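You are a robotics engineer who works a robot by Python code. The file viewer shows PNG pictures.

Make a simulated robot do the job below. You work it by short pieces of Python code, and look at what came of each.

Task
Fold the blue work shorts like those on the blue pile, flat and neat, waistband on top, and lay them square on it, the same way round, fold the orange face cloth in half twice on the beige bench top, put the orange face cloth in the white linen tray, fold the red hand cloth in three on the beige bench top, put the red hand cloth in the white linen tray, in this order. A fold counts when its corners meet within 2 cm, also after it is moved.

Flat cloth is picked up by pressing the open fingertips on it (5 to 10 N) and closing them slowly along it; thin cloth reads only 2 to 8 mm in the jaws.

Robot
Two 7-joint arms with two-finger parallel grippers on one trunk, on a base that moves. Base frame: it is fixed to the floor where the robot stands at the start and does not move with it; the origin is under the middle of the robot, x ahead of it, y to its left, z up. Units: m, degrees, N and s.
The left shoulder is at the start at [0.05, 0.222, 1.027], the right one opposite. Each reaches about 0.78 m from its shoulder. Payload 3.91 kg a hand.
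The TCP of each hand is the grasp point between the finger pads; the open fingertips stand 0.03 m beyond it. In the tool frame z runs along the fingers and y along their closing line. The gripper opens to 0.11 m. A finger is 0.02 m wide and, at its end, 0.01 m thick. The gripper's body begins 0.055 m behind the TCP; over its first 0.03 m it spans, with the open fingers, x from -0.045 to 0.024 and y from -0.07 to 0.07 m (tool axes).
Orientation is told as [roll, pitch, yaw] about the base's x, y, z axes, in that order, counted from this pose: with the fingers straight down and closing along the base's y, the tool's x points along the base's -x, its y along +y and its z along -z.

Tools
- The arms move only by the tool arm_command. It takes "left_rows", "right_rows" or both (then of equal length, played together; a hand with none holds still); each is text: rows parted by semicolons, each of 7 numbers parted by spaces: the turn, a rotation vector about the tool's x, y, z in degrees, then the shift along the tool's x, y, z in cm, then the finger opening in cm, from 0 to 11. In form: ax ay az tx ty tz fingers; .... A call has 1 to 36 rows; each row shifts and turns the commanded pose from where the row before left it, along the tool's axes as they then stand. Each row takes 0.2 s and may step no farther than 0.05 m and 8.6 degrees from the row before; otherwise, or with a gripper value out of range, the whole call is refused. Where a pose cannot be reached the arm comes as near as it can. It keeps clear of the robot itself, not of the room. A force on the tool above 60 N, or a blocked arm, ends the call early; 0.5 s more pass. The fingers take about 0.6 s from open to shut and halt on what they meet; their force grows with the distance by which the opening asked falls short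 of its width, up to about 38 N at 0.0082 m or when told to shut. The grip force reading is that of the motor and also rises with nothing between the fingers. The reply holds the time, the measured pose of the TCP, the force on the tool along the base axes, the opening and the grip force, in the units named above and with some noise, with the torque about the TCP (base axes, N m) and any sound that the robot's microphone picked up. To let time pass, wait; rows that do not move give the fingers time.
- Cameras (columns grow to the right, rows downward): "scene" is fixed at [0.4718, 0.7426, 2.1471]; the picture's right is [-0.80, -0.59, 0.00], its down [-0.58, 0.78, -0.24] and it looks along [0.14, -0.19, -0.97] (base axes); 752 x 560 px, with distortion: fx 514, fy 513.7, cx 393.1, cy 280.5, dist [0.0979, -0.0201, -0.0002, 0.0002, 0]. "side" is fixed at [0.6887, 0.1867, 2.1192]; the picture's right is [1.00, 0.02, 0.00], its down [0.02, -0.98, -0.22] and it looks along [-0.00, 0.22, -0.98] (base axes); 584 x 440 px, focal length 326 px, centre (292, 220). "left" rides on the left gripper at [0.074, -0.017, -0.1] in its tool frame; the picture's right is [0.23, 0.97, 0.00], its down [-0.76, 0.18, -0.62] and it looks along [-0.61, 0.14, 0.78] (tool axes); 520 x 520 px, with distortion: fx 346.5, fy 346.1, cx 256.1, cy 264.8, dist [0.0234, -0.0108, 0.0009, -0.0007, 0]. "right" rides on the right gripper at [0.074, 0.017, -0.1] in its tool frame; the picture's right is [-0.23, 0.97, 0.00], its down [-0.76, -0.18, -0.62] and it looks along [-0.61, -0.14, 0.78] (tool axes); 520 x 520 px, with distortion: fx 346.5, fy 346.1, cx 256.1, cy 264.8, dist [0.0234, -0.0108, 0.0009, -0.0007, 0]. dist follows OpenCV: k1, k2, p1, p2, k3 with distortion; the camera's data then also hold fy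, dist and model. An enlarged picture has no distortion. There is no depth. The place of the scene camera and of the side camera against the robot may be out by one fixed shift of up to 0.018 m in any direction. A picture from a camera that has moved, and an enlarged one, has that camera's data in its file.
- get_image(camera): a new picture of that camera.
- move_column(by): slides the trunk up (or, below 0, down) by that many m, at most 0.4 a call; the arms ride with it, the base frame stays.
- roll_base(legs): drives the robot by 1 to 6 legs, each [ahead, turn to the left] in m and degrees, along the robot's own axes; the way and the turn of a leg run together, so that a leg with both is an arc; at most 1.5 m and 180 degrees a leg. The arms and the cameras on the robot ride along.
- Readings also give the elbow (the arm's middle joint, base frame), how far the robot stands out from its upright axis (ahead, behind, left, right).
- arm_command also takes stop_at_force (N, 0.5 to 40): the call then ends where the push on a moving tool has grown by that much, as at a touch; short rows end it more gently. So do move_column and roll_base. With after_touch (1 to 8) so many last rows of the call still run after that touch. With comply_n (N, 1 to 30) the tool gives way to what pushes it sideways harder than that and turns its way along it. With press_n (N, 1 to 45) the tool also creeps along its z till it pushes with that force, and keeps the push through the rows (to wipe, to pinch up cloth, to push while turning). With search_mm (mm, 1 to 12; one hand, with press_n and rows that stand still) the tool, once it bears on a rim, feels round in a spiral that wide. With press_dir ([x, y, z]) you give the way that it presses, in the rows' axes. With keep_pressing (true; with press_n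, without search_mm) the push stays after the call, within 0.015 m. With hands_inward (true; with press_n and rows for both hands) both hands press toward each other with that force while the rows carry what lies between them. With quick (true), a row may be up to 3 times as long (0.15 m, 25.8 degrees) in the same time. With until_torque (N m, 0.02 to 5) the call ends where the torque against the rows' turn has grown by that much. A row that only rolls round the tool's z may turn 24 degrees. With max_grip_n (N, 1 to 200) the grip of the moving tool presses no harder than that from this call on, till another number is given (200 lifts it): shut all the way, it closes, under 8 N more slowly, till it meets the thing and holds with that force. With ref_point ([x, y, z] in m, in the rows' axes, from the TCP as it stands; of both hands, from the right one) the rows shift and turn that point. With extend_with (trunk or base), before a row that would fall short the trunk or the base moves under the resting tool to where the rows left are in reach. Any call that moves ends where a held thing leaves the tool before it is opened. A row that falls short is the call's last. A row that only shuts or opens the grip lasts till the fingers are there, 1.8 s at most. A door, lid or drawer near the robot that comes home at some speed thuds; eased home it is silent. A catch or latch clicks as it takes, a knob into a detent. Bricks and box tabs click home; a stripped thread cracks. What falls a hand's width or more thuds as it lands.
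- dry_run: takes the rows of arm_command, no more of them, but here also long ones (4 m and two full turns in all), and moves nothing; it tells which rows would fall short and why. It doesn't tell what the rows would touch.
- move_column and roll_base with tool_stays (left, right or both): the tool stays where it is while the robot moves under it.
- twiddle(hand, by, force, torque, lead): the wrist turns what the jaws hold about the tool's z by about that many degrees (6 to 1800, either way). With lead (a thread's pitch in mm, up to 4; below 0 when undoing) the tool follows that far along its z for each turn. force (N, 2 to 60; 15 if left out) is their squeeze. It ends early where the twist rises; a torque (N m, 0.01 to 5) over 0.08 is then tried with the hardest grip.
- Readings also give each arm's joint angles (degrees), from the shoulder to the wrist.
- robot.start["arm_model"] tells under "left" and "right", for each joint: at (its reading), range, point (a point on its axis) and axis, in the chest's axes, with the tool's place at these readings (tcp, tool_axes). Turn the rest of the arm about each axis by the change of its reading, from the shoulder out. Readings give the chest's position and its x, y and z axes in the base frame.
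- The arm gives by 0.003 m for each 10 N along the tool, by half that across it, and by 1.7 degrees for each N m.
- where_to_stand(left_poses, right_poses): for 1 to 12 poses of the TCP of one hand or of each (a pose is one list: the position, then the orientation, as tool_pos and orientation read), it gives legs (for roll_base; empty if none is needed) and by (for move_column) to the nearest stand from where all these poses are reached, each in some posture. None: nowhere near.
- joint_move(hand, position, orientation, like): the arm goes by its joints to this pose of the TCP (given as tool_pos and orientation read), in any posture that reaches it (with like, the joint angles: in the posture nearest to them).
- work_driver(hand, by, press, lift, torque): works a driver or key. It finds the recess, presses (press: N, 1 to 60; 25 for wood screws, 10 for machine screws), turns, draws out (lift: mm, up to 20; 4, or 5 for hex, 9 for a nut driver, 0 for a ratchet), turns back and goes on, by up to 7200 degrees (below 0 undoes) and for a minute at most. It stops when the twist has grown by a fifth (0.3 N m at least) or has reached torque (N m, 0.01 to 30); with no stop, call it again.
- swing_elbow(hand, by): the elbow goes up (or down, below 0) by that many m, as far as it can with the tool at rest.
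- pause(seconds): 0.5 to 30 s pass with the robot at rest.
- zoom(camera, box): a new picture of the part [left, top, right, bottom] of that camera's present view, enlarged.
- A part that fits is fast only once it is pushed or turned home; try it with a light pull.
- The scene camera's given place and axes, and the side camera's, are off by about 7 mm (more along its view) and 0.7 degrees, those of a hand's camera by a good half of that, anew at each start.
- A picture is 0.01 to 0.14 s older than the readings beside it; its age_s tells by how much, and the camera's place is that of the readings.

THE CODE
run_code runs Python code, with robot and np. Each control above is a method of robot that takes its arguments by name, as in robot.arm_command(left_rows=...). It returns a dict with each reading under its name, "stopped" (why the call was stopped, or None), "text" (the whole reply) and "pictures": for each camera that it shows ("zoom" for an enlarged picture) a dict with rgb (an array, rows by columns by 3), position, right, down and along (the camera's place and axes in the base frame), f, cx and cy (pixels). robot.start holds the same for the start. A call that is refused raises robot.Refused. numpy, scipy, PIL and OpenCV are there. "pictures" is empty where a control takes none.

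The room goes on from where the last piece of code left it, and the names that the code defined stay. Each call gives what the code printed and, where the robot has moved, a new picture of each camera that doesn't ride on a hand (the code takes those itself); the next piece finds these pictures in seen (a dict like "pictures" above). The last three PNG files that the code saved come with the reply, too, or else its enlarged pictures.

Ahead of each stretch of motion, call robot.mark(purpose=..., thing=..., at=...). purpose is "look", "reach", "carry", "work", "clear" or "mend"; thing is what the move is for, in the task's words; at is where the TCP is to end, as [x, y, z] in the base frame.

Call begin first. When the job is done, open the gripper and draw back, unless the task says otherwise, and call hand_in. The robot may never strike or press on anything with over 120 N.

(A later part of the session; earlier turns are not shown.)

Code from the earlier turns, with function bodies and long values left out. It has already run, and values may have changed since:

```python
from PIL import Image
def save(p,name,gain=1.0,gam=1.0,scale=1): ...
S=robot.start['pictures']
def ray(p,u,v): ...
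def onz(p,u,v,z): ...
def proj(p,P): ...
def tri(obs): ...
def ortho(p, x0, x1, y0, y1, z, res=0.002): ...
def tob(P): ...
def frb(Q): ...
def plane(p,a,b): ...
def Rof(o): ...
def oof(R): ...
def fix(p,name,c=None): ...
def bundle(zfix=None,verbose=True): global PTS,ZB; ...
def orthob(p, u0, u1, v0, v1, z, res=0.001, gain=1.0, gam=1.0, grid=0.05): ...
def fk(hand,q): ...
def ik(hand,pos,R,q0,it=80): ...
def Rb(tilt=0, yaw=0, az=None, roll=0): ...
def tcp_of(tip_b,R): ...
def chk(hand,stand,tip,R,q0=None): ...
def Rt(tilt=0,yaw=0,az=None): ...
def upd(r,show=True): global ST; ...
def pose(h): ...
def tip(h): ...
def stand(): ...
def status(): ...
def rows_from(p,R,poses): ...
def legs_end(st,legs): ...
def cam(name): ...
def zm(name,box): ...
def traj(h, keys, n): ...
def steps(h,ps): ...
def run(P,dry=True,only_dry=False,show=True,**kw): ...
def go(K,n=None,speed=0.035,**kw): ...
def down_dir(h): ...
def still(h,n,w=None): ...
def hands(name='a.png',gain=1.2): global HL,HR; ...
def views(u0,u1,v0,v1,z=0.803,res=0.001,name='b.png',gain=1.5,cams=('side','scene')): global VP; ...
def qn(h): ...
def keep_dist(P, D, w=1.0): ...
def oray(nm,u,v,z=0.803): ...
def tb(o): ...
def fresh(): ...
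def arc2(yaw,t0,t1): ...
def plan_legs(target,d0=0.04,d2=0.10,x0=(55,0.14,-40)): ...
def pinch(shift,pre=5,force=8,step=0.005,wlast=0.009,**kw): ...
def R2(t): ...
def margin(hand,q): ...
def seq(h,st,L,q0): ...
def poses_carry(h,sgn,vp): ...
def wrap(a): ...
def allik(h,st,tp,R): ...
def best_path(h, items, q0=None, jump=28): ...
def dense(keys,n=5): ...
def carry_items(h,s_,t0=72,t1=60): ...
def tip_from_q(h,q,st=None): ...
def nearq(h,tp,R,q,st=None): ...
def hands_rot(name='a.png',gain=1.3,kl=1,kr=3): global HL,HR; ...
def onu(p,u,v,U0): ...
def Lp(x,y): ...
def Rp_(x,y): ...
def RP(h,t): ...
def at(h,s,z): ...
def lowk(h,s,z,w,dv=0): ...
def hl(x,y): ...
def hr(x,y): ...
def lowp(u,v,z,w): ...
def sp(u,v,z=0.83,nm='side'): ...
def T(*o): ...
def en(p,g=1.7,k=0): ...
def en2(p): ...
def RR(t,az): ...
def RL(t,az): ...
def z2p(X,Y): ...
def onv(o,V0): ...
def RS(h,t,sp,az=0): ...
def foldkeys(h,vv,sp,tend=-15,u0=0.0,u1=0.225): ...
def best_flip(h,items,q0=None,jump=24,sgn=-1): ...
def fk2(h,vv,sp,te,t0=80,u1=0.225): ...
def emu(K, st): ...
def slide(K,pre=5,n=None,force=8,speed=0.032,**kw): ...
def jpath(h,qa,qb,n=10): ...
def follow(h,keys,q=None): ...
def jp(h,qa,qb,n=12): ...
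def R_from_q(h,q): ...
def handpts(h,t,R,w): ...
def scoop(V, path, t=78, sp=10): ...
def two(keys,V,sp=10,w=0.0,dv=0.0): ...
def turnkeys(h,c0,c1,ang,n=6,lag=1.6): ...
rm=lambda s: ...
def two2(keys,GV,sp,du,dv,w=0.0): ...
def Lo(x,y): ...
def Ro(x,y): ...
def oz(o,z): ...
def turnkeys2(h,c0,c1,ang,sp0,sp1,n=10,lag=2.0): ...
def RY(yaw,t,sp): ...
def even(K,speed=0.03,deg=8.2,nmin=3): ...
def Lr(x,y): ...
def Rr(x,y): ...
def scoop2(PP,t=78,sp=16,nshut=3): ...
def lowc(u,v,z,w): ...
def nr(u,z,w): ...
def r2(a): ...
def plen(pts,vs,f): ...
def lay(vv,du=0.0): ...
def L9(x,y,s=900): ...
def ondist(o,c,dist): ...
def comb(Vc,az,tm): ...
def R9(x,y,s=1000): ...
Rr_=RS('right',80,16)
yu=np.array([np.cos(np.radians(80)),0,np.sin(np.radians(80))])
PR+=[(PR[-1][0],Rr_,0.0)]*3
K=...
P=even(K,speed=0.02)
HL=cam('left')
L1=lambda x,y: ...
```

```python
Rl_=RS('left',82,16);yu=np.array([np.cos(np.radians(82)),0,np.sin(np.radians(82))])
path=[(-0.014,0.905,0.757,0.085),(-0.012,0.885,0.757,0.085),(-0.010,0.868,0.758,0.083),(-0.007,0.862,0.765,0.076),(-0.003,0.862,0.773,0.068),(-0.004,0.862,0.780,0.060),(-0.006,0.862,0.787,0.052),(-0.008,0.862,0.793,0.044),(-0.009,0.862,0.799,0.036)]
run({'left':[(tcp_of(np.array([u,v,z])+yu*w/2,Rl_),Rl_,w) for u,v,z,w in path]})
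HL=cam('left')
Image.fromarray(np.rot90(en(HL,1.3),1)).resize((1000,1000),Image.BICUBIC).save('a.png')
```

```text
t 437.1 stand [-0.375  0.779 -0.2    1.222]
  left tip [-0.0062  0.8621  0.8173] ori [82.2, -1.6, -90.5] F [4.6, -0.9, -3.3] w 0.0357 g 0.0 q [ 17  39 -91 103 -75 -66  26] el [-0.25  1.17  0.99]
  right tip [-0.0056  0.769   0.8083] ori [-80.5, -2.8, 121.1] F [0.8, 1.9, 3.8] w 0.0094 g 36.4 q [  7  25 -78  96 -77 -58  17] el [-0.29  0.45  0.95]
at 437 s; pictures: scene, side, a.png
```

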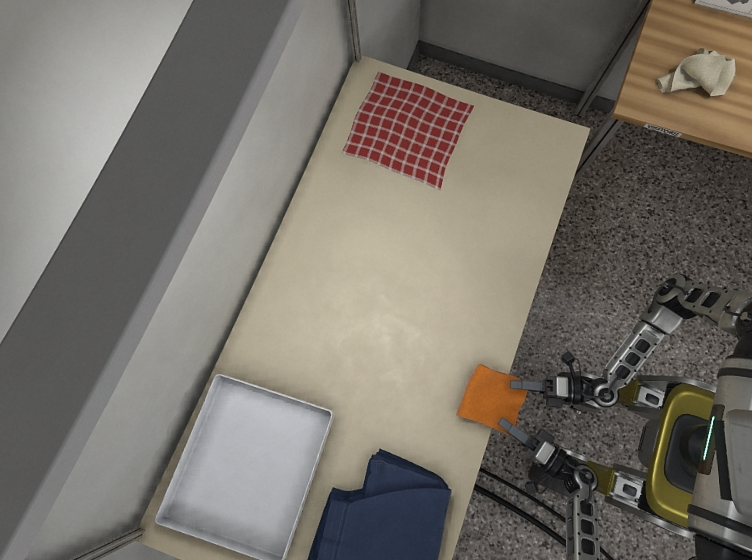

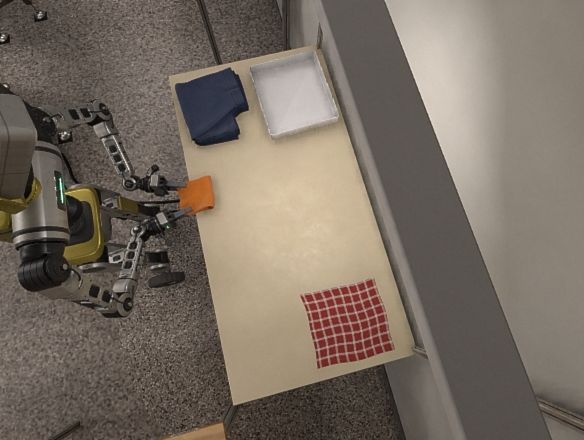

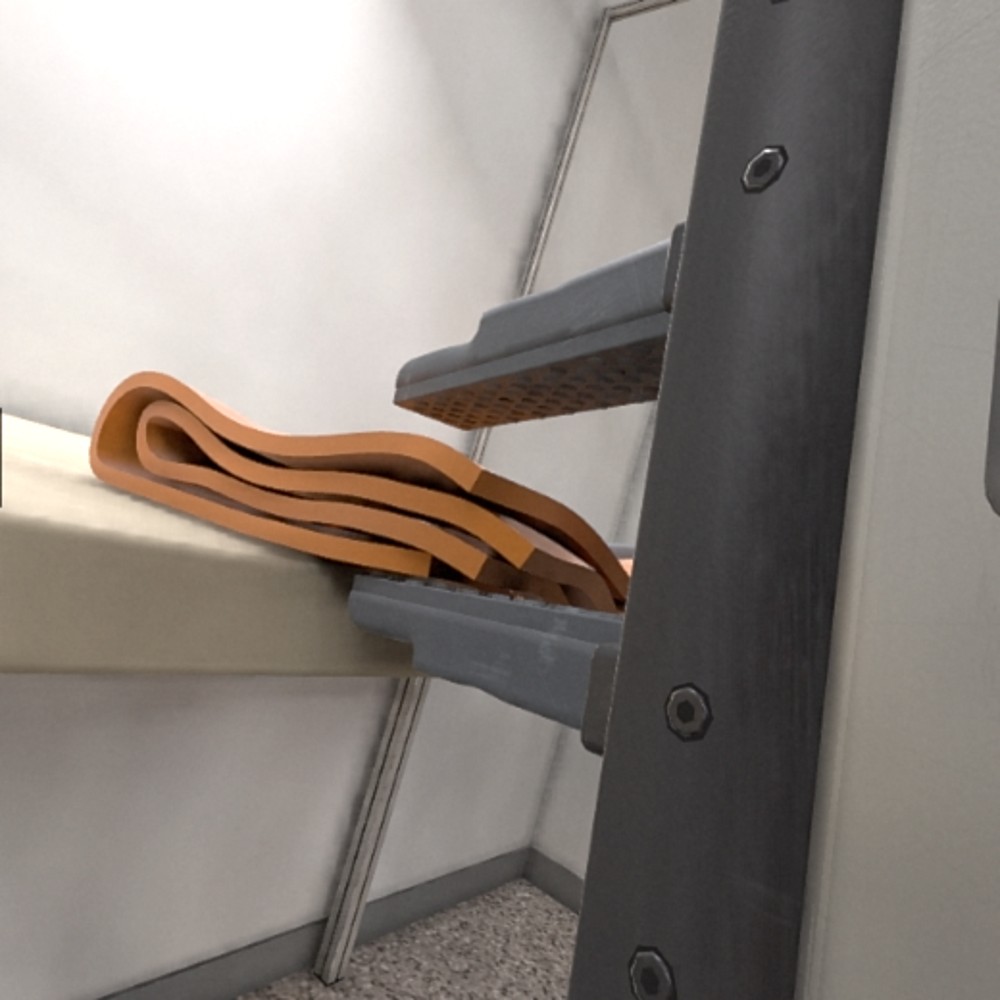

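```python
Rl_=RS('left',80,16);yu=np.array([np.cos(np.radians(80)),0,np.sin(np.radians(80))])
PL=[(tcp_of(np.array([u,0.862,z])+yu*w/2,Rl_),Rl_,w) for u,z,w in [(-0.008,0.800,0.027),(-0.007,0.801,0.019),(-0.007,0.801,0.014)]];PL+=[(PL[-1][0],Rl_,0.0)]*3
run({'left':PL})
hands_rot()
S['side']=cam('side');S['scene']=cam('scene')
views(-0.08,0.13,0.71,0.93,0.81,0.00033,gain=1.3)
def layB(uf,vc,az):
    a=np.radians(az);f=np.array([np.cos(a),np.sin(a),0]);l=np.array([-np.sin(a),np.cos(a),0]);c=np.array([uf,vc,0])
    return [({h:c+f*du+l*s*0.0465+[0,0,z] for h,s in(('left',1),('right',-1))},t) for du,z,t in [(0.07,0.97,52),(0.075,0.905,50),(0.04,0.86,40),(0.0,0.83,28),(-0.03,0.86,15)]]
for az in (3,15):
 for hd,v in [(8,0.83),(12,0.84),(16,0.84),(20,0.85),(24,0.85)]:
  for z in (1.08,1.13):
    st=(-0.155,v,hd,z);out=[]
    for uf in (0.45,0.47):
      for h in ('left','right'):
        ms=[]
        for p,t in layB(uf,1.135,az):
            a=allik(h,st,p[h],RS(h,t,16,az));ms.append(-99 if a is None else a[1][a[0][:,5]<0].max())
        out.append(int(min(ms)))
    print(az,hd,v,z,out)
```

```text
t 438.7 stand [-0.375  0.779 -0.2    1.222]
  left tip [-0.0059  0.8617  0.8084] ori [80.4, -3.1, -90.4] F [3.3, -0.9, -0.5] w 0.0094 g 37.7 q [ 16  39 -90 102 -73 -64  27] el [-0.25  1.17  0.99]
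  right tip [-0.0056  0.7691  0.8083] ori [-80.5, -2.8, 121.1] F [0.7, 1.9, 3.8] w 0.0094 g 35.5 q [  7  25 -78  96 -77 -58  17] el [-0.29  0.45  0.95]
3 8 0.83 1.08 [41, -99, 32, -99]
3 8 0.83 1.13 [39, -99, 29, -99]
3 12 0.84 1.08 [36, 4, 25, -99]
3 12 0.84 1.13 [33, -4, 22, -99]
3 16 0.84 1.08 [28, 15, 14, 6]
3 16 0.84 1.13 [25, 13, 9, -2]
3 20 0.85 1.08 [19, 26, -4, 23]
3 20 0.85 1.13 [16, 25, -99, 22]
3 24 0.85 1.08 [3, 33, -99, 31]
3 24 0.85 1.13 [-99, 32, -99, 30]
15 8 0.83 1.08 [50, -99, 44, -99]
15 8 0.83 1.13 [49, -99, 42, -99]
15 12 0.84 1.08 [47, -99, 38, -99]
15 12 0.84 1.13 [45, -99, 36, -99]
15 16 0.84 1.08 [40, 12, 31, -99]
15 16 0.84 1.13 [38, 7, 28, -99]
15 20 0.85 1.08 [34, 26, 23, 18]
15 20 0.85 1.13 [32, 25, 20, 14]
15 24 0.85 1.08 [25, 34, 9, 28]
15 24 0.85 1.13 [22, 33, 4, 25]
at 439 s; pictures: scene, side, a.png, b.png
```

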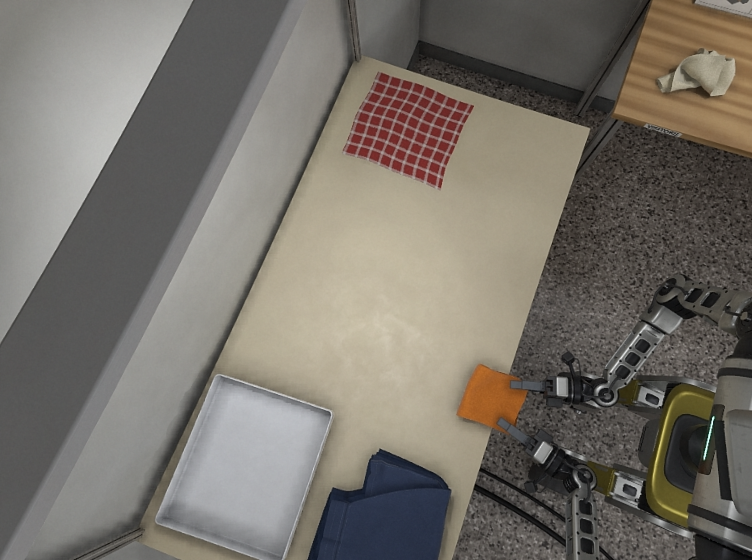

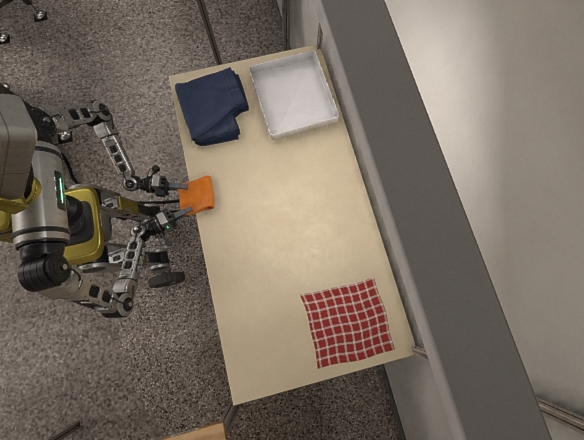

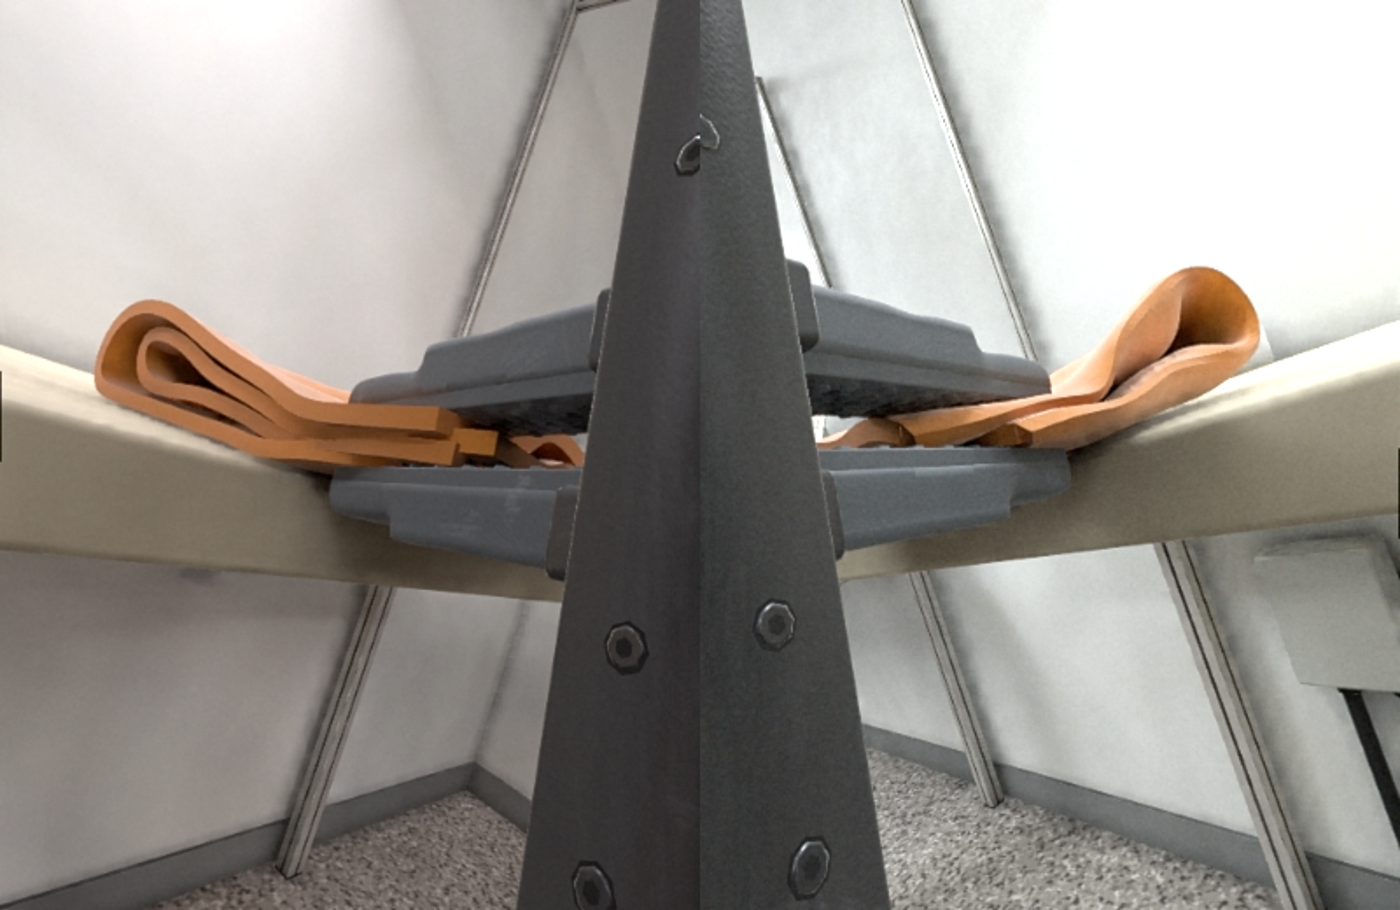

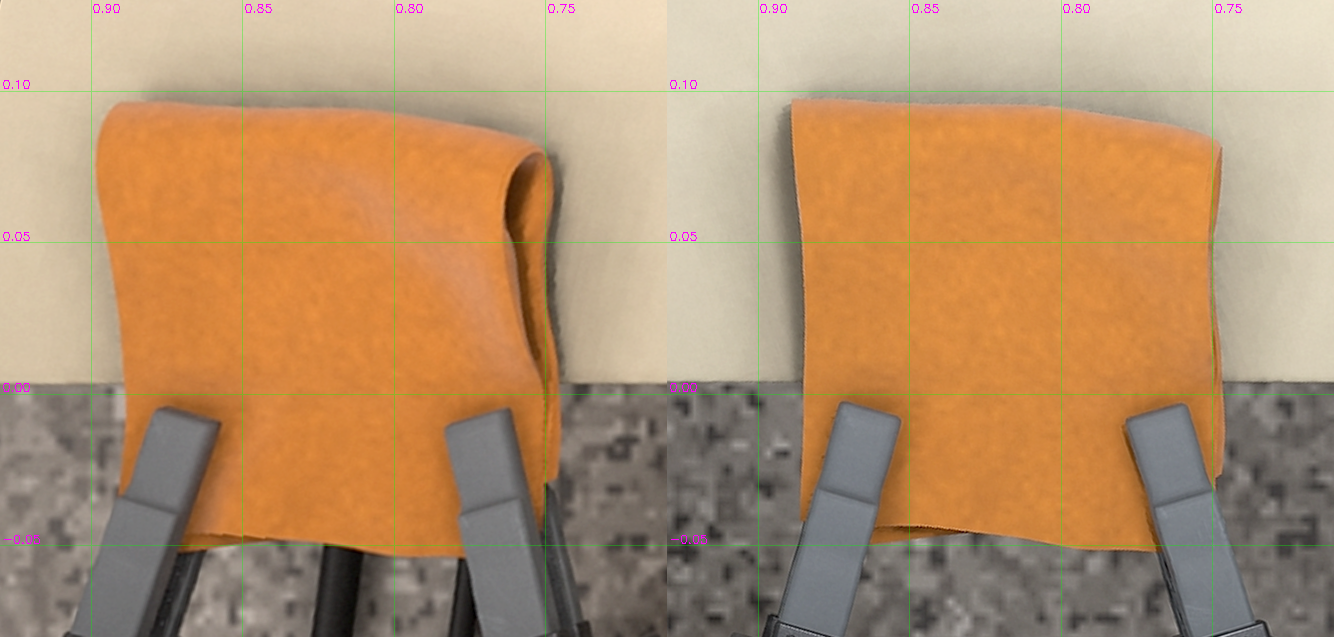

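```python
def pair(keys,half=0.0463,sp=16,w=0.0):
    K={'left':[],'right':[]}
    for k in keys:
        f,c,t,az=k[:4];a=np.radians(az);l=np.array([-np.sin(a),np.cos(a),0])
        for h,s in(('left',1),('right',-1)): K[h].append((f,np.array(c)+l*s*half,RS(h,t,sp,az),k[4] if len(k)>4 else w))
    return K
K=pair([(0.14,(0.008,0.8154,0.85),71,0),(0.3,(0.04,0.8154,0.895),62,0),(0.44,(0.075,0.8154,0.935),55,0),(1,(0.20,0.81,1.125),50,0)])
P=even(K,speed=0.024)
robot.mark(purpose='carry',thing='orange face cloth',at=list(map(float,tcp_of(np.array([0.46,1.18,0.83]),RS('left',28,16,8)))))
run(P)
hands_rot()
legs=[[0.04,18],[0.19,1.5]];e=legs_end(stand(),legs);print(e)
for z in (1.09,):
    st=(*e,z)
    for az in (5,8,12):
        out=[]
        for h in ('left','right'):
            out.append([int(-99 if (a:=allik(h,st,p[h],RS(h,t,16,az))) is None else a[1][a[0][:,5]<0].max()) for p,t in layB(0.46,1.125,az)])
        print(az,out)
```

```text
t 442.7 stand [-0.375  0.78  -0.2    1.222]
  left tip [0.1999 0.8553 1.1254] ori [51.5, -10.1, -87.2] F [1.3, -0.1, -3.0] w 0.0092 g 37.7 q [ 74  36 -63 109  45 -74 -30] el [-0.08  1.16  1.16]
  right tip [0.2012 0.7644 1.1242] ori [-51.0, -10.4, 117.9] F [-0.2, 1.6, 0.4] w 0.0092 g 35.7 q [ 60  14 -45 103  28 -88 -42] el [-0.07  0.5   1.09]
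[-0.155   0.8461 19.3   ]
5 [[27, 19, 24, 25, 18], [27, 25, 26, 26, 25]]
8 [[30, 23, 27, 29, 23], [27, 25, 26, 26, 25]]
12 [[35, 28, 32, 33, 28], [27, 25, 26, 27, 25]]
at 443 s; pictures: scene, side, a.png
```

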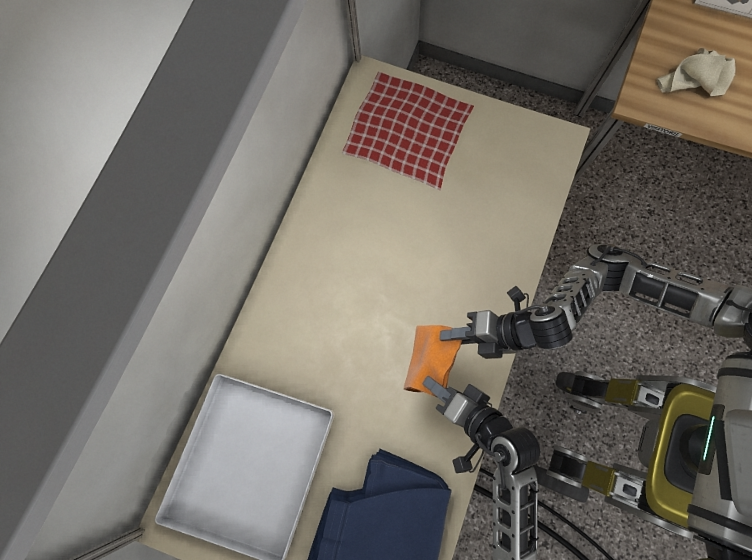

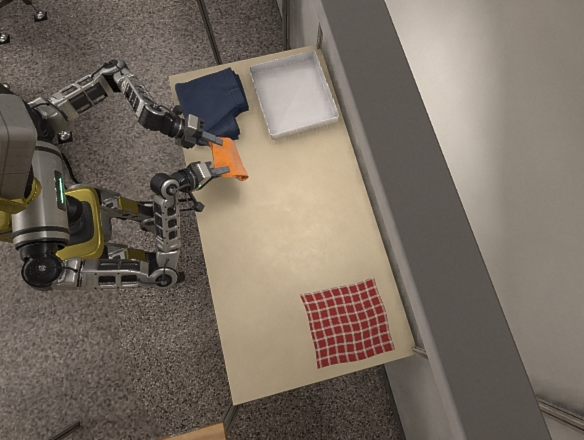

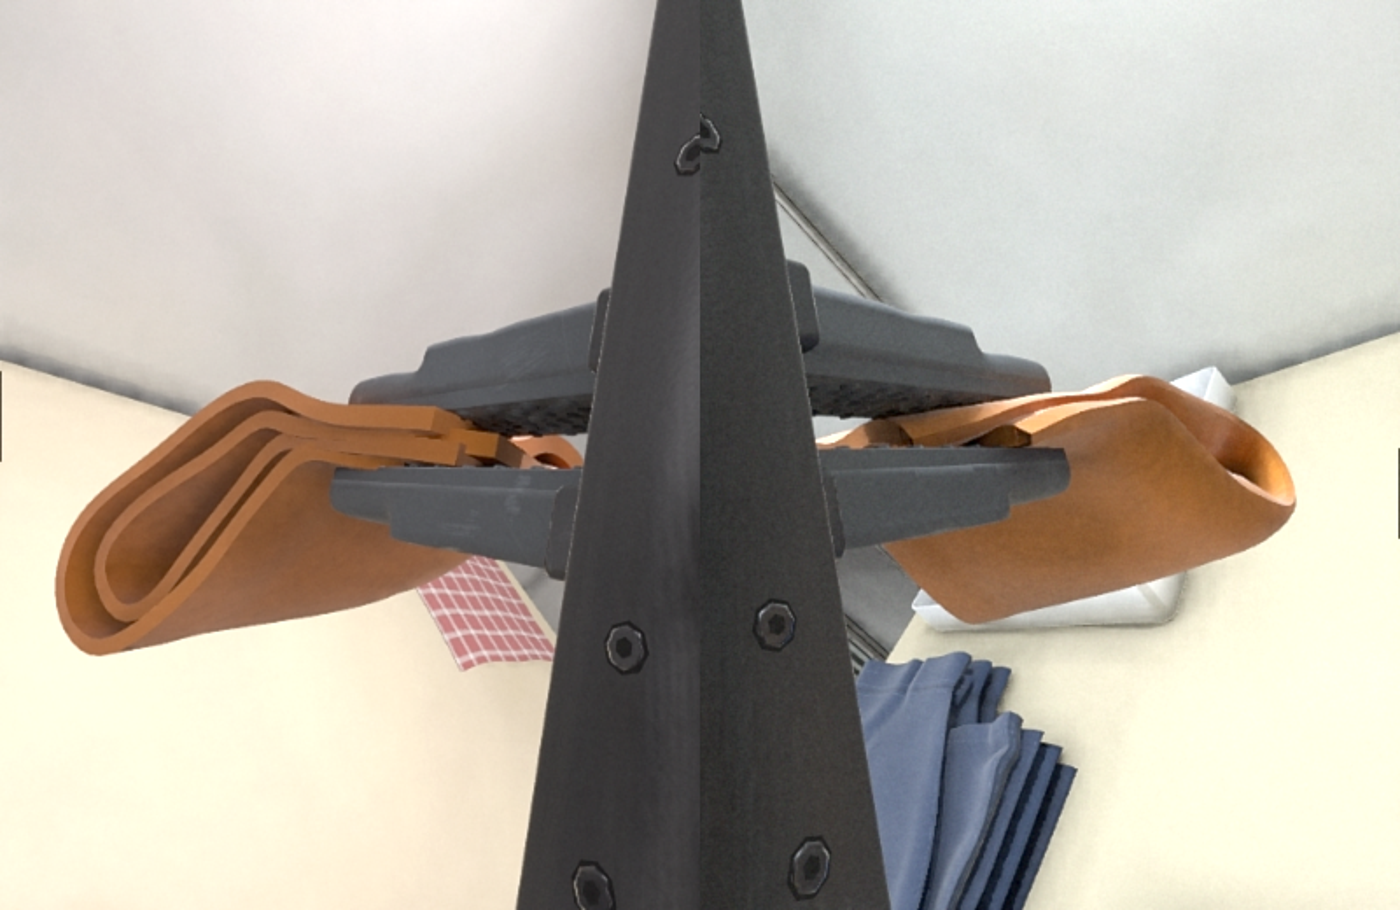

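```python
r=upd(robot.roll_base(legs=[[0.04,17],[0.19,2]]))
r=upd(robot.move_column(by=-0.125))
K=pair([(0.45,(0.49,1.115,0.975),51,11),(1,(0.528,1.128,0.912),50,6)])
P=even(K,speed=0.024)
run(P,only_dry=True)
```

```text
t 445.9 stand [-0.157  0.842 18.6    1.222]
  left tip [0.3616 1.1006 1.1241] ori [51.1, -10.1, -67.9] F [2.8, 1.0, -1.1] w 0.0092 g 37.9 q [ 74  36 -63 109  45 -74 -30] el [-0.    1.3   1.16]
  right tip [0.3929 1.0146 1.1238] ori [-50.9, -10.2, 137.0] F [-0.1, -1.7, 1.2] w 0.0092 g 35.7 q [ 60  14 -45 103  28 -88 -43] el [0.23 0.68 1.09]
t 448.4 stand [-0.157  0.842 18.6    1.097]
  left tip [0.3618 1.1004 1.0004] ori [51.2, -10.1, -67.9] F [3.3, 0.1, -0.3] w 0.0092 g 37.8 q [ 74  36 -63 109  45 -74 -30] el [-0.    1.3   1.04]
  right tip [0.3933 1.0148 1.0002] ori [-50.9, -10.2, 137.0] F [1.4, 1.0, 0.2] w 0.0092 g 35.8 q [ 60  14 -45 103  28 -88 -43] el [0.23 0.68 0.96]
DRY: every row is in reach {'left': array([0.022, 1.926]), 'right': array([0.021, 1.96 ])}
at 449 s; pictures: scene, side
```

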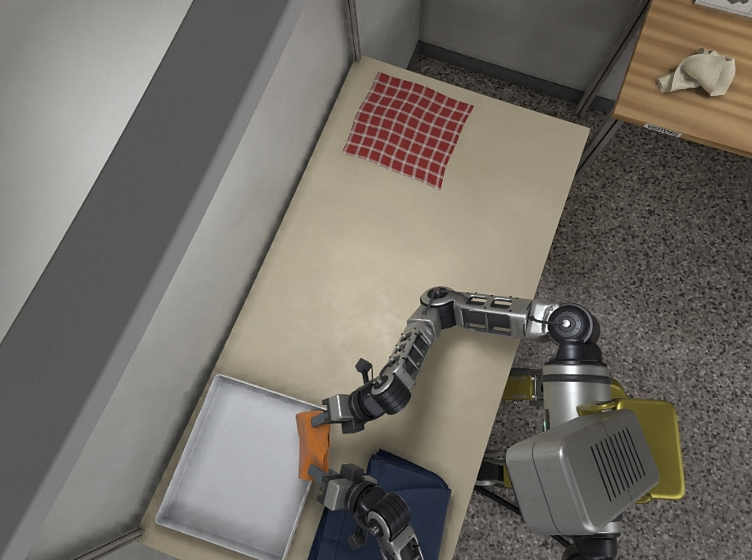

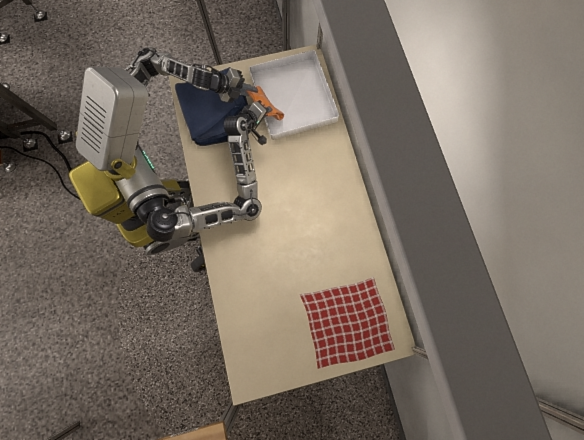

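```python
def hull(h,t,R,w,yb=0.07):
    L=[[x,y,z] for x in(-0.01,0.01) for y in(-w/2-0.01,w/2+0.01) for z in(0,-0.02)]+[[x,y,z] for x in(-0.01,0.01) for y in(-w/2-0.018,w/2+0.018) for z in np.linspace(-0.03,-0.085,5)]
    L+=[[x,y,z] for x in np.linspace(-0.045,0.024,4) for y in np.linspace(-yb,yb,9) for z in np.linspace(-0.085,-0.115,4)]
    L+=[[0.045*np.cos(a),0.045*np.sin(a),z] for a in np.linspace(0,6.28,12) for z in np.linspace(-0.12,-0.25,6)]
    s=-1 if h=='left' else 1
    L+=[[x,s*0.017+y,z] for x in(0.06,0.095) for y in(-0.02,0.02) for z in(-0.12,-0.155)]
    return tob(frb(t)+np.array(L)@R.T)
TC=np.array([[0.385,0.99],[0.367,1.335],[0.67,1.348],[0.689,1.005]])
def trayclear(X):
    d=9
    for i in range(4):
        a,b=TC[i],TC[(i+1)%4];e=b-a;s=np.clip((X[:,:2]-a)@e/(e@e),0,1);dh=np.maximum(np.linalg.norm(X[:,:2]-a-s[:,None]*e,axis=1)-0.003,0)
        d=min(d,np.hypot(dh,np.maximum(X[:,2]-0.857,0)).min())
    return round(d,3),round(X[:,2].min(),3)
def chk(P):
    for i in range(len(list(P.values())[0])):
        print([(h,tob(P[h][i][0]+0.03*P[h][i][1][:,2]).round(3).tolist(),*map(float,trayclear(hull(h,tob(P[h][i][0]+0.03*P[h][i][1][:,2]),P[h][i][1],max(P[h][i][2],0.01))))) for h in P])
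K=pair([(0.28,(0.49,1.115,0.975),51,11),(0.52,(0.528,1.128,0.912),50,6),(0.70,(0.508,1.127,0.874),43,5),(0.87,(0.480,1.125,0.847),33,5),(1,(0.464,1.124,0.833),27,5)])
P=even(K,speed=0.016)
chk(P);run(P,only_dry=True)
```

```text
[('left', [0.369, 1.104, 1.0], 0.131, 0.987), ('right', [0.399, 1.018, 1.0], 0.13, 0.987)]
[('left', [0.382, 1.111, 1.0], 0.13, 0.986), ('right', [0.411, 1.025, 1.0], 0.131, 0.986)]
[('left', [0.395, 1.118, 0.999], 0.128, 0.985), ('right', [0.424, 1.031, 0.998], 0.131, 0.985)]
[('left', [0.409, 1.125, 0.997], 0.128, 0.984), ('right', [0.436, 1.038, 0.997], 0.13, 0.983)]
[('left', [0.422, 1.132, 0.995], 0.128, 0.981), ('right', [0.447, 1.044, 0.995], 0.13, 0.981)]
[('left', [0.436, 1.139, 0.992], 0.13, 0.978), ('right', [0.459, 1.05, 0.992], 0.129, 0.978)]
[('left', [0.449, 1.146, 0.988], 0.129, 0.975), ('right', [0.471, 1.056, 0.988], 0.125, 0.975)]
[('left', [0.462, 1.152, 0.984], 0.122, 0.97), ('right', [0.483, 1.062, 0.984], 0.12, 0.97)]
[('left', [0.475, 1.158, 0.978], 0.114, 0.965), ('right', [0.494, 1.067, 0.978], 0.114, 0.965)]
[('left', [0.488, 1.163, 0.971], 0.107, 0.957), ('right', [0.504, 1.072, 0.971], 0.108, 0.957)]
[('left', [0.498, 1.166, 0.961], 0.098, 0.947), ('right', [0.513, 1.075, 0.961], 0.098, 0.947)]
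[('left', [0.508, 1.169, 0.949], 0.088, 0.936), ('right', [0.521, 1.078, 0.949], 0.088, 0.936)]
[('left', [0.516, 1.172, 0.936], 0.079, 0.923), ('right', [0.527, 1.08, 0.936], 0.077, 0.923)]
[('left', [0.522, 1.174, 0.922], 0.07, 0.909), ('right', [0.532, 1.082, 0.922], 0.065, 0.909)]
[('left', [0.523, 1.174, 0.907], 0.061, 0.894), ('right', [0.532, 1.082, 0.907], 0.055, 0.894)]
[('left', [0.517, 1.174, 0.893], 0.05, 0.88), ('right', [0.526, 1.082, 0.893], 0.047, 0.88)]
[('left', [0.509, 1.173, 0.881], 0.038, 0.868), ('right', [0.517, 1.081, 0.881], 0.042, 0.868)]
[('left', [0.5, 1.173, 0.869], 0.028, 0.857), ('right', [0.508, 1.081, 0.869], 0.032, 0.857)]
[('left', [0.489, 1.172, 0.858], 0.019, 0.847), ('right', [0.497, 1.08, 0.858], 0.023, 0.847)]
[('left', [0.477, 1.171, 0.848], 0.015, 0.838), ('right', [0.485, 1.079, 0.848], 0.016, 0.838)]
[('left', [0.466, 1.17, 0.838], 0.014, 0.828), ('right', [0.474, 1.078, 0.838], 0.012, 0.828)]
[('left', [0.46, 1.17, 0.833], 0.015, 0.824), ('right', [0.468, 1.078, 0.833], 0.012, 0.824)]
DRY: every row is in reach {'left': array([0.016, 4.108]), 'right': array([0.015, 4.108])}
at 449 s; pictures: scene, side
```

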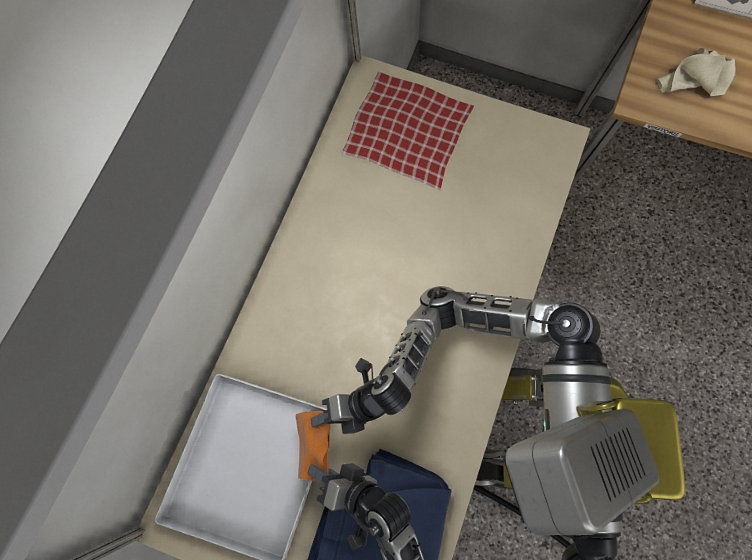

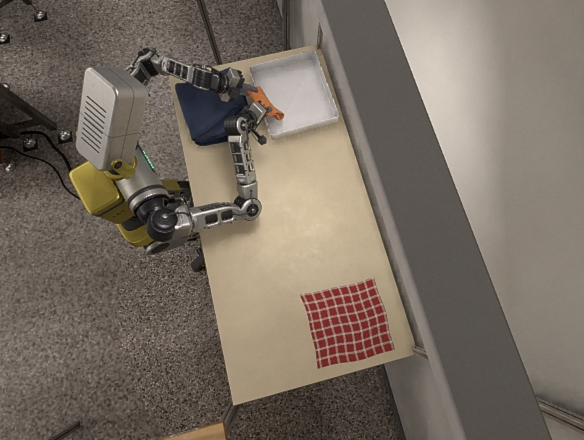

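```python
run(P)
hands_rot(gain=1.15)
S['side']=cam('side');S['scene']=cam('scene')
views(0.36,0.62,1.0,1.26,0.815,0.0004,gain=1.2)
```

```text
t 454.2 stand [-0.157  0.842 18.6    1.097]
  left tip [0.4602 1.1699 0.8322] ori [28.0, -14.2, -77.0] F [3.2, 0.7, -1.3] w 0.0092 g 38.1 q [ 73  14 -61  39  75 -64 -91] el [0.07 1.21 1.02]
  right tip [0.4673 1.0779 0.8323] ori [-28.0, -14.4, 117.9] F [0.1, 0.3, 0.6] w 0.0092 g 35.3 q [ 64  -7 -44  46  27 -71 -43] el [0.2  0.78 0.98]
at 454 s; pictures: scene, side, a.png, b.png
```

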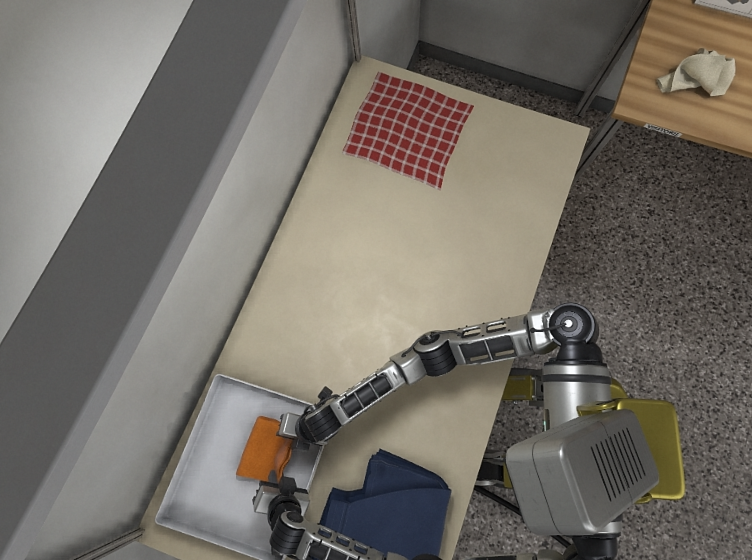

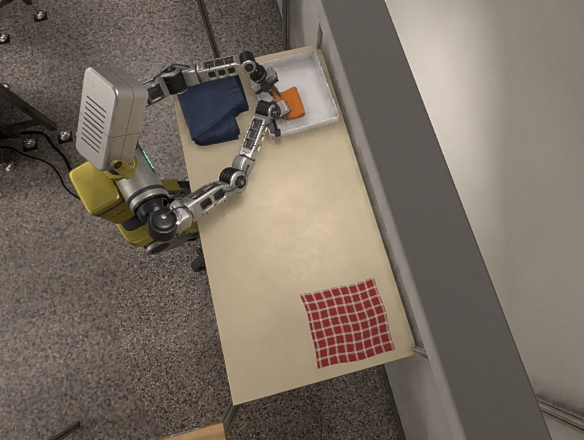

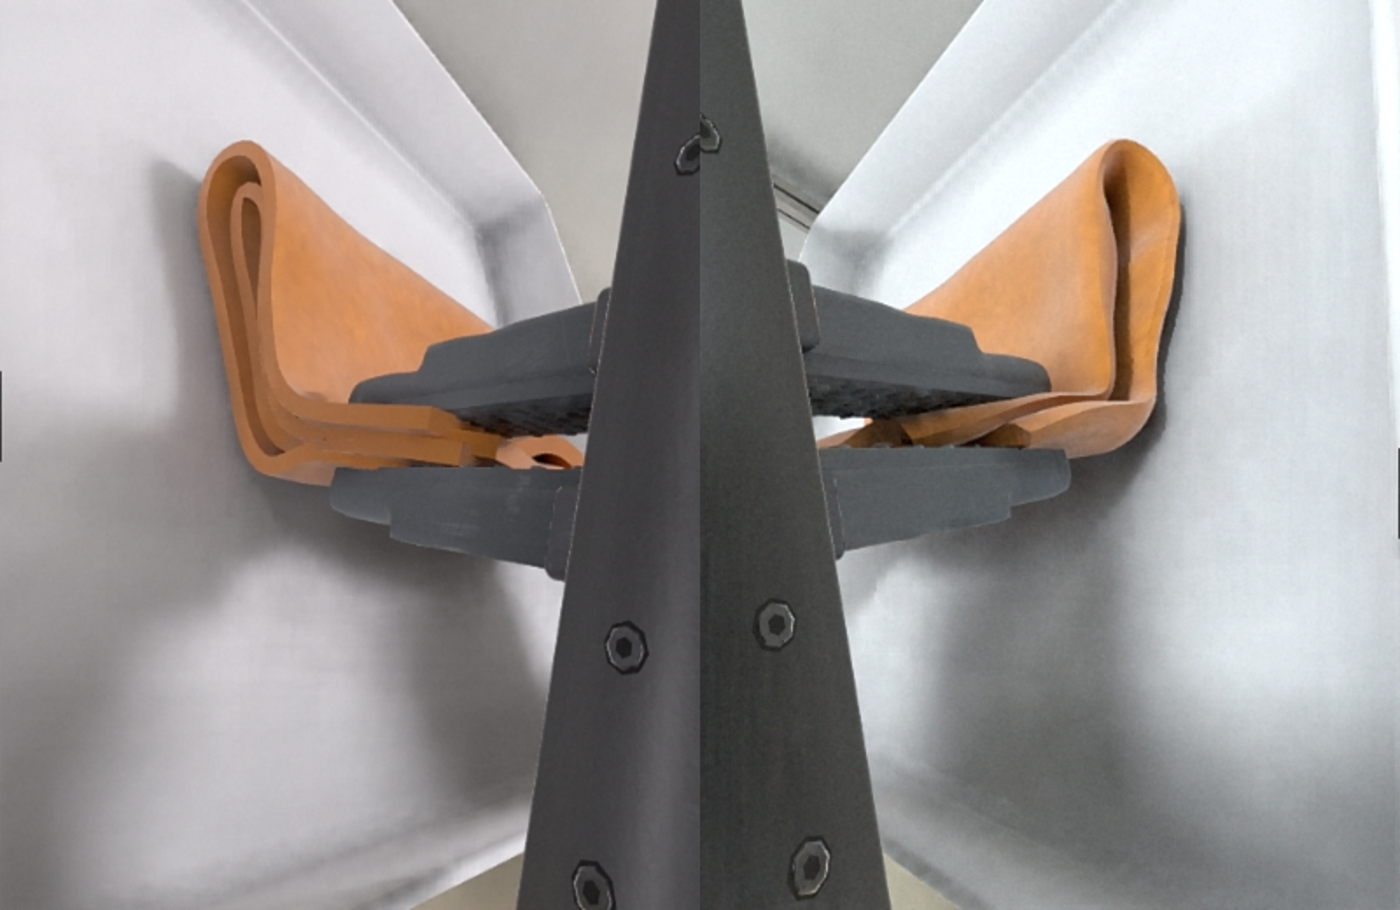

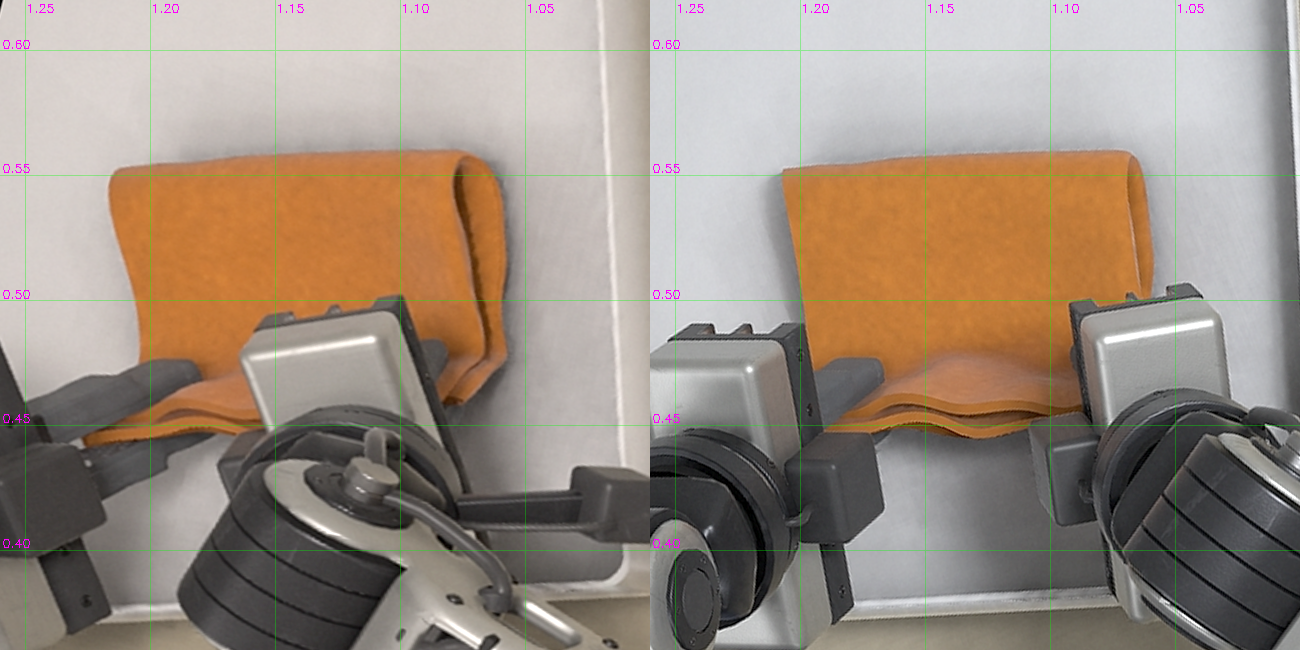

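```python
K={'left':[(0.33,[0.447,1.175,0.837],RS('left',21,14,5),0.04),(0.66,[0.434,1.200,0.846],RS('left',16,8,5),0.06),(1,[0.432,1.215,0.892],RS('left',20,6,5),0.06)],
   'right':[(0.33,[0.455,1.072,0.837],RS('right',21,16,5),0.04),(0.66,[0.444,1.048,0.846],RS('right',16,16,5),0.06),(1,[0.44,1.035,0.895],RS('right',20,16,5),0.06)]}
P=even(K,speed=0.011)
for h in P: P[h]=still(h,1,0.02)+[(p,R,max(w,0.02)) for p,R,w in P[h]]
chk(P);run(P,only_dry=True)
```

```text
[('left', [0.46, 1.17, 0.832], 0.015, 0.821), ('right', [0.467, 1.078, 0.832], 0.011, 0.821)]
[('left', [0.456, 1.17, 0.833], 0.02, 0.822), ('right', [0.464, 1.077, 0.833], 0.016, 0.822)]
[('left', [0.449, 1.174, 0.836], 0.023, 0.824), ('right', [0.457, 1.073, 0.836], 0.025, 0.823)]
[('left', [0.443, 1.18, 0.839], 0.013, 0.826), ('right', [0.451, 1.067, 0.839], 0.017, 0.825)]
[('left', [0.438, 1.189, 0.841], 0.009, 0.828), ('right', [0.448, 1.058, 0.841], 0.012, 0.827)]
[('left', [0.435, 1.198, 0.844], 0.004, 0.832), ('right', [0.445, 1.05, 0.844], 0.007, 0.831)]
[('left', [0.433, 1.204, 0.851], 0.008, 0.839), ('right', [0.443, 1.044, 0.852], 0.007, 0.837)]
[('left', [0.433, 1.208, 0.86], 0.015, 0.847), ('right', [0.442, 1.041, 0.861], 0.014, 0.846)]
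[('left', [0.432, 1.21, 0.869], 0.018, 0.855), ('right', [0.441, 1.039, 0.87], 0.016, 0.855)]
[('left', [0.432, 1.213, 0.878], 0.019, 0.864), ('right', [0.44, 1.037, 0.88], 0.02, 0.865)]
[('left', [0.432, 1.214, 0.887], 0.024, 0.873), ('right', [0.44, 1.036, 0.89], 0.025, 0.874)]
[('left', [0.432, 1.215, 0.892], 0.027, 0.877), ('right', [0.44, 1.035, 0.895], 0.028, 0.879)]
DRY: every row is in reach {'left': array([0.009, 3.601]), 'right': array([0.01 , 3.411])}
at 454 s; pictures: scene, side
```

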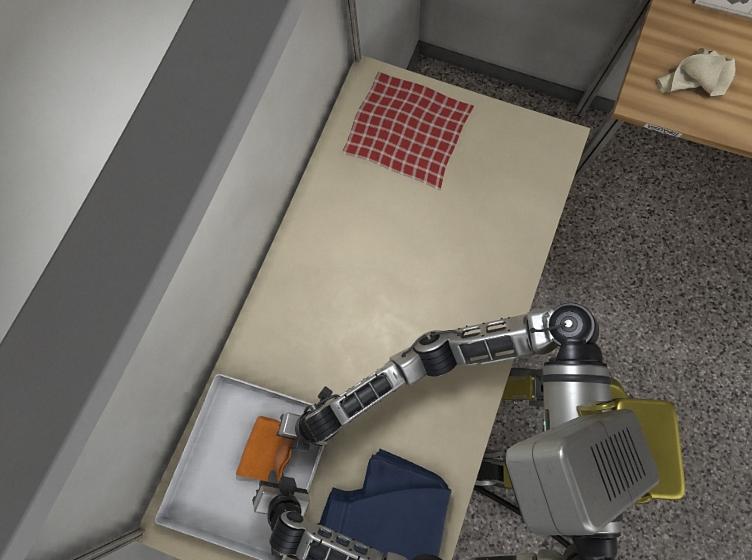

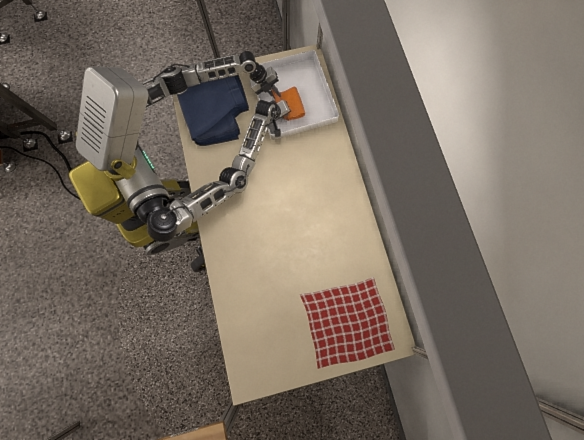

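```python
K={'left':[(0.33,[0.448,1.175,0.837],RS('left',21,14,5),0.038),(0.66,[0.436,1.200,0.846],RS('left',16,8,5),0.052),(1,[0.434,1.218,0.90],RS('left',20,6,5),0.052)],
   'right':[(0.33,[0.456,1.072,0.837],RS('right',21,16,5),0.038),(0.66,[0.445,1.048,0.846],RS('right',16,16,5),0.052),(1,[0.44,1.03,0.905],RS('right',20,16,5),0.052)]}
P=even(K,speed=0.011)
for h in P: P[h]=still(h,1,0.02)+[(p,R,max(w,0.02)) for p,R,w in P[h]]
robot.mark(purpose='clear',thing='orange face cloth',at=list(map(float,P['left'][-1][0])))
run(P)
hands_rot(gain=1.15)
S['side']=cam('side');S['scene']=cam('scene')
views(0.36,0.62,1.0,1.26,0.815,0.0004,gain=1.2)
```

```text
t 461.9 stand [-0.157  0.842 18.6    1.097]
  left tip [0.4327 1.2183 0.8997] ori [20.0, -5.8, -71.7] F [1.4, 0.9, -1.6] w 0.0524 g 0.0 q [ 83  17 -67  41  73 -78 -84] el [0.07 1.23 1.07]
  right tip [0.4393 1.0298 0.9055] ori [-20.9, -14.8, 116.2] F [-0.7, -0.4, -0.3] w 0.0517 g 0.1 q [ 65   0 -39  64  34 -92 -42] el [0.22 0.75 0.99]
at 462 s; pictures: scene, side, a.png, b.png
```

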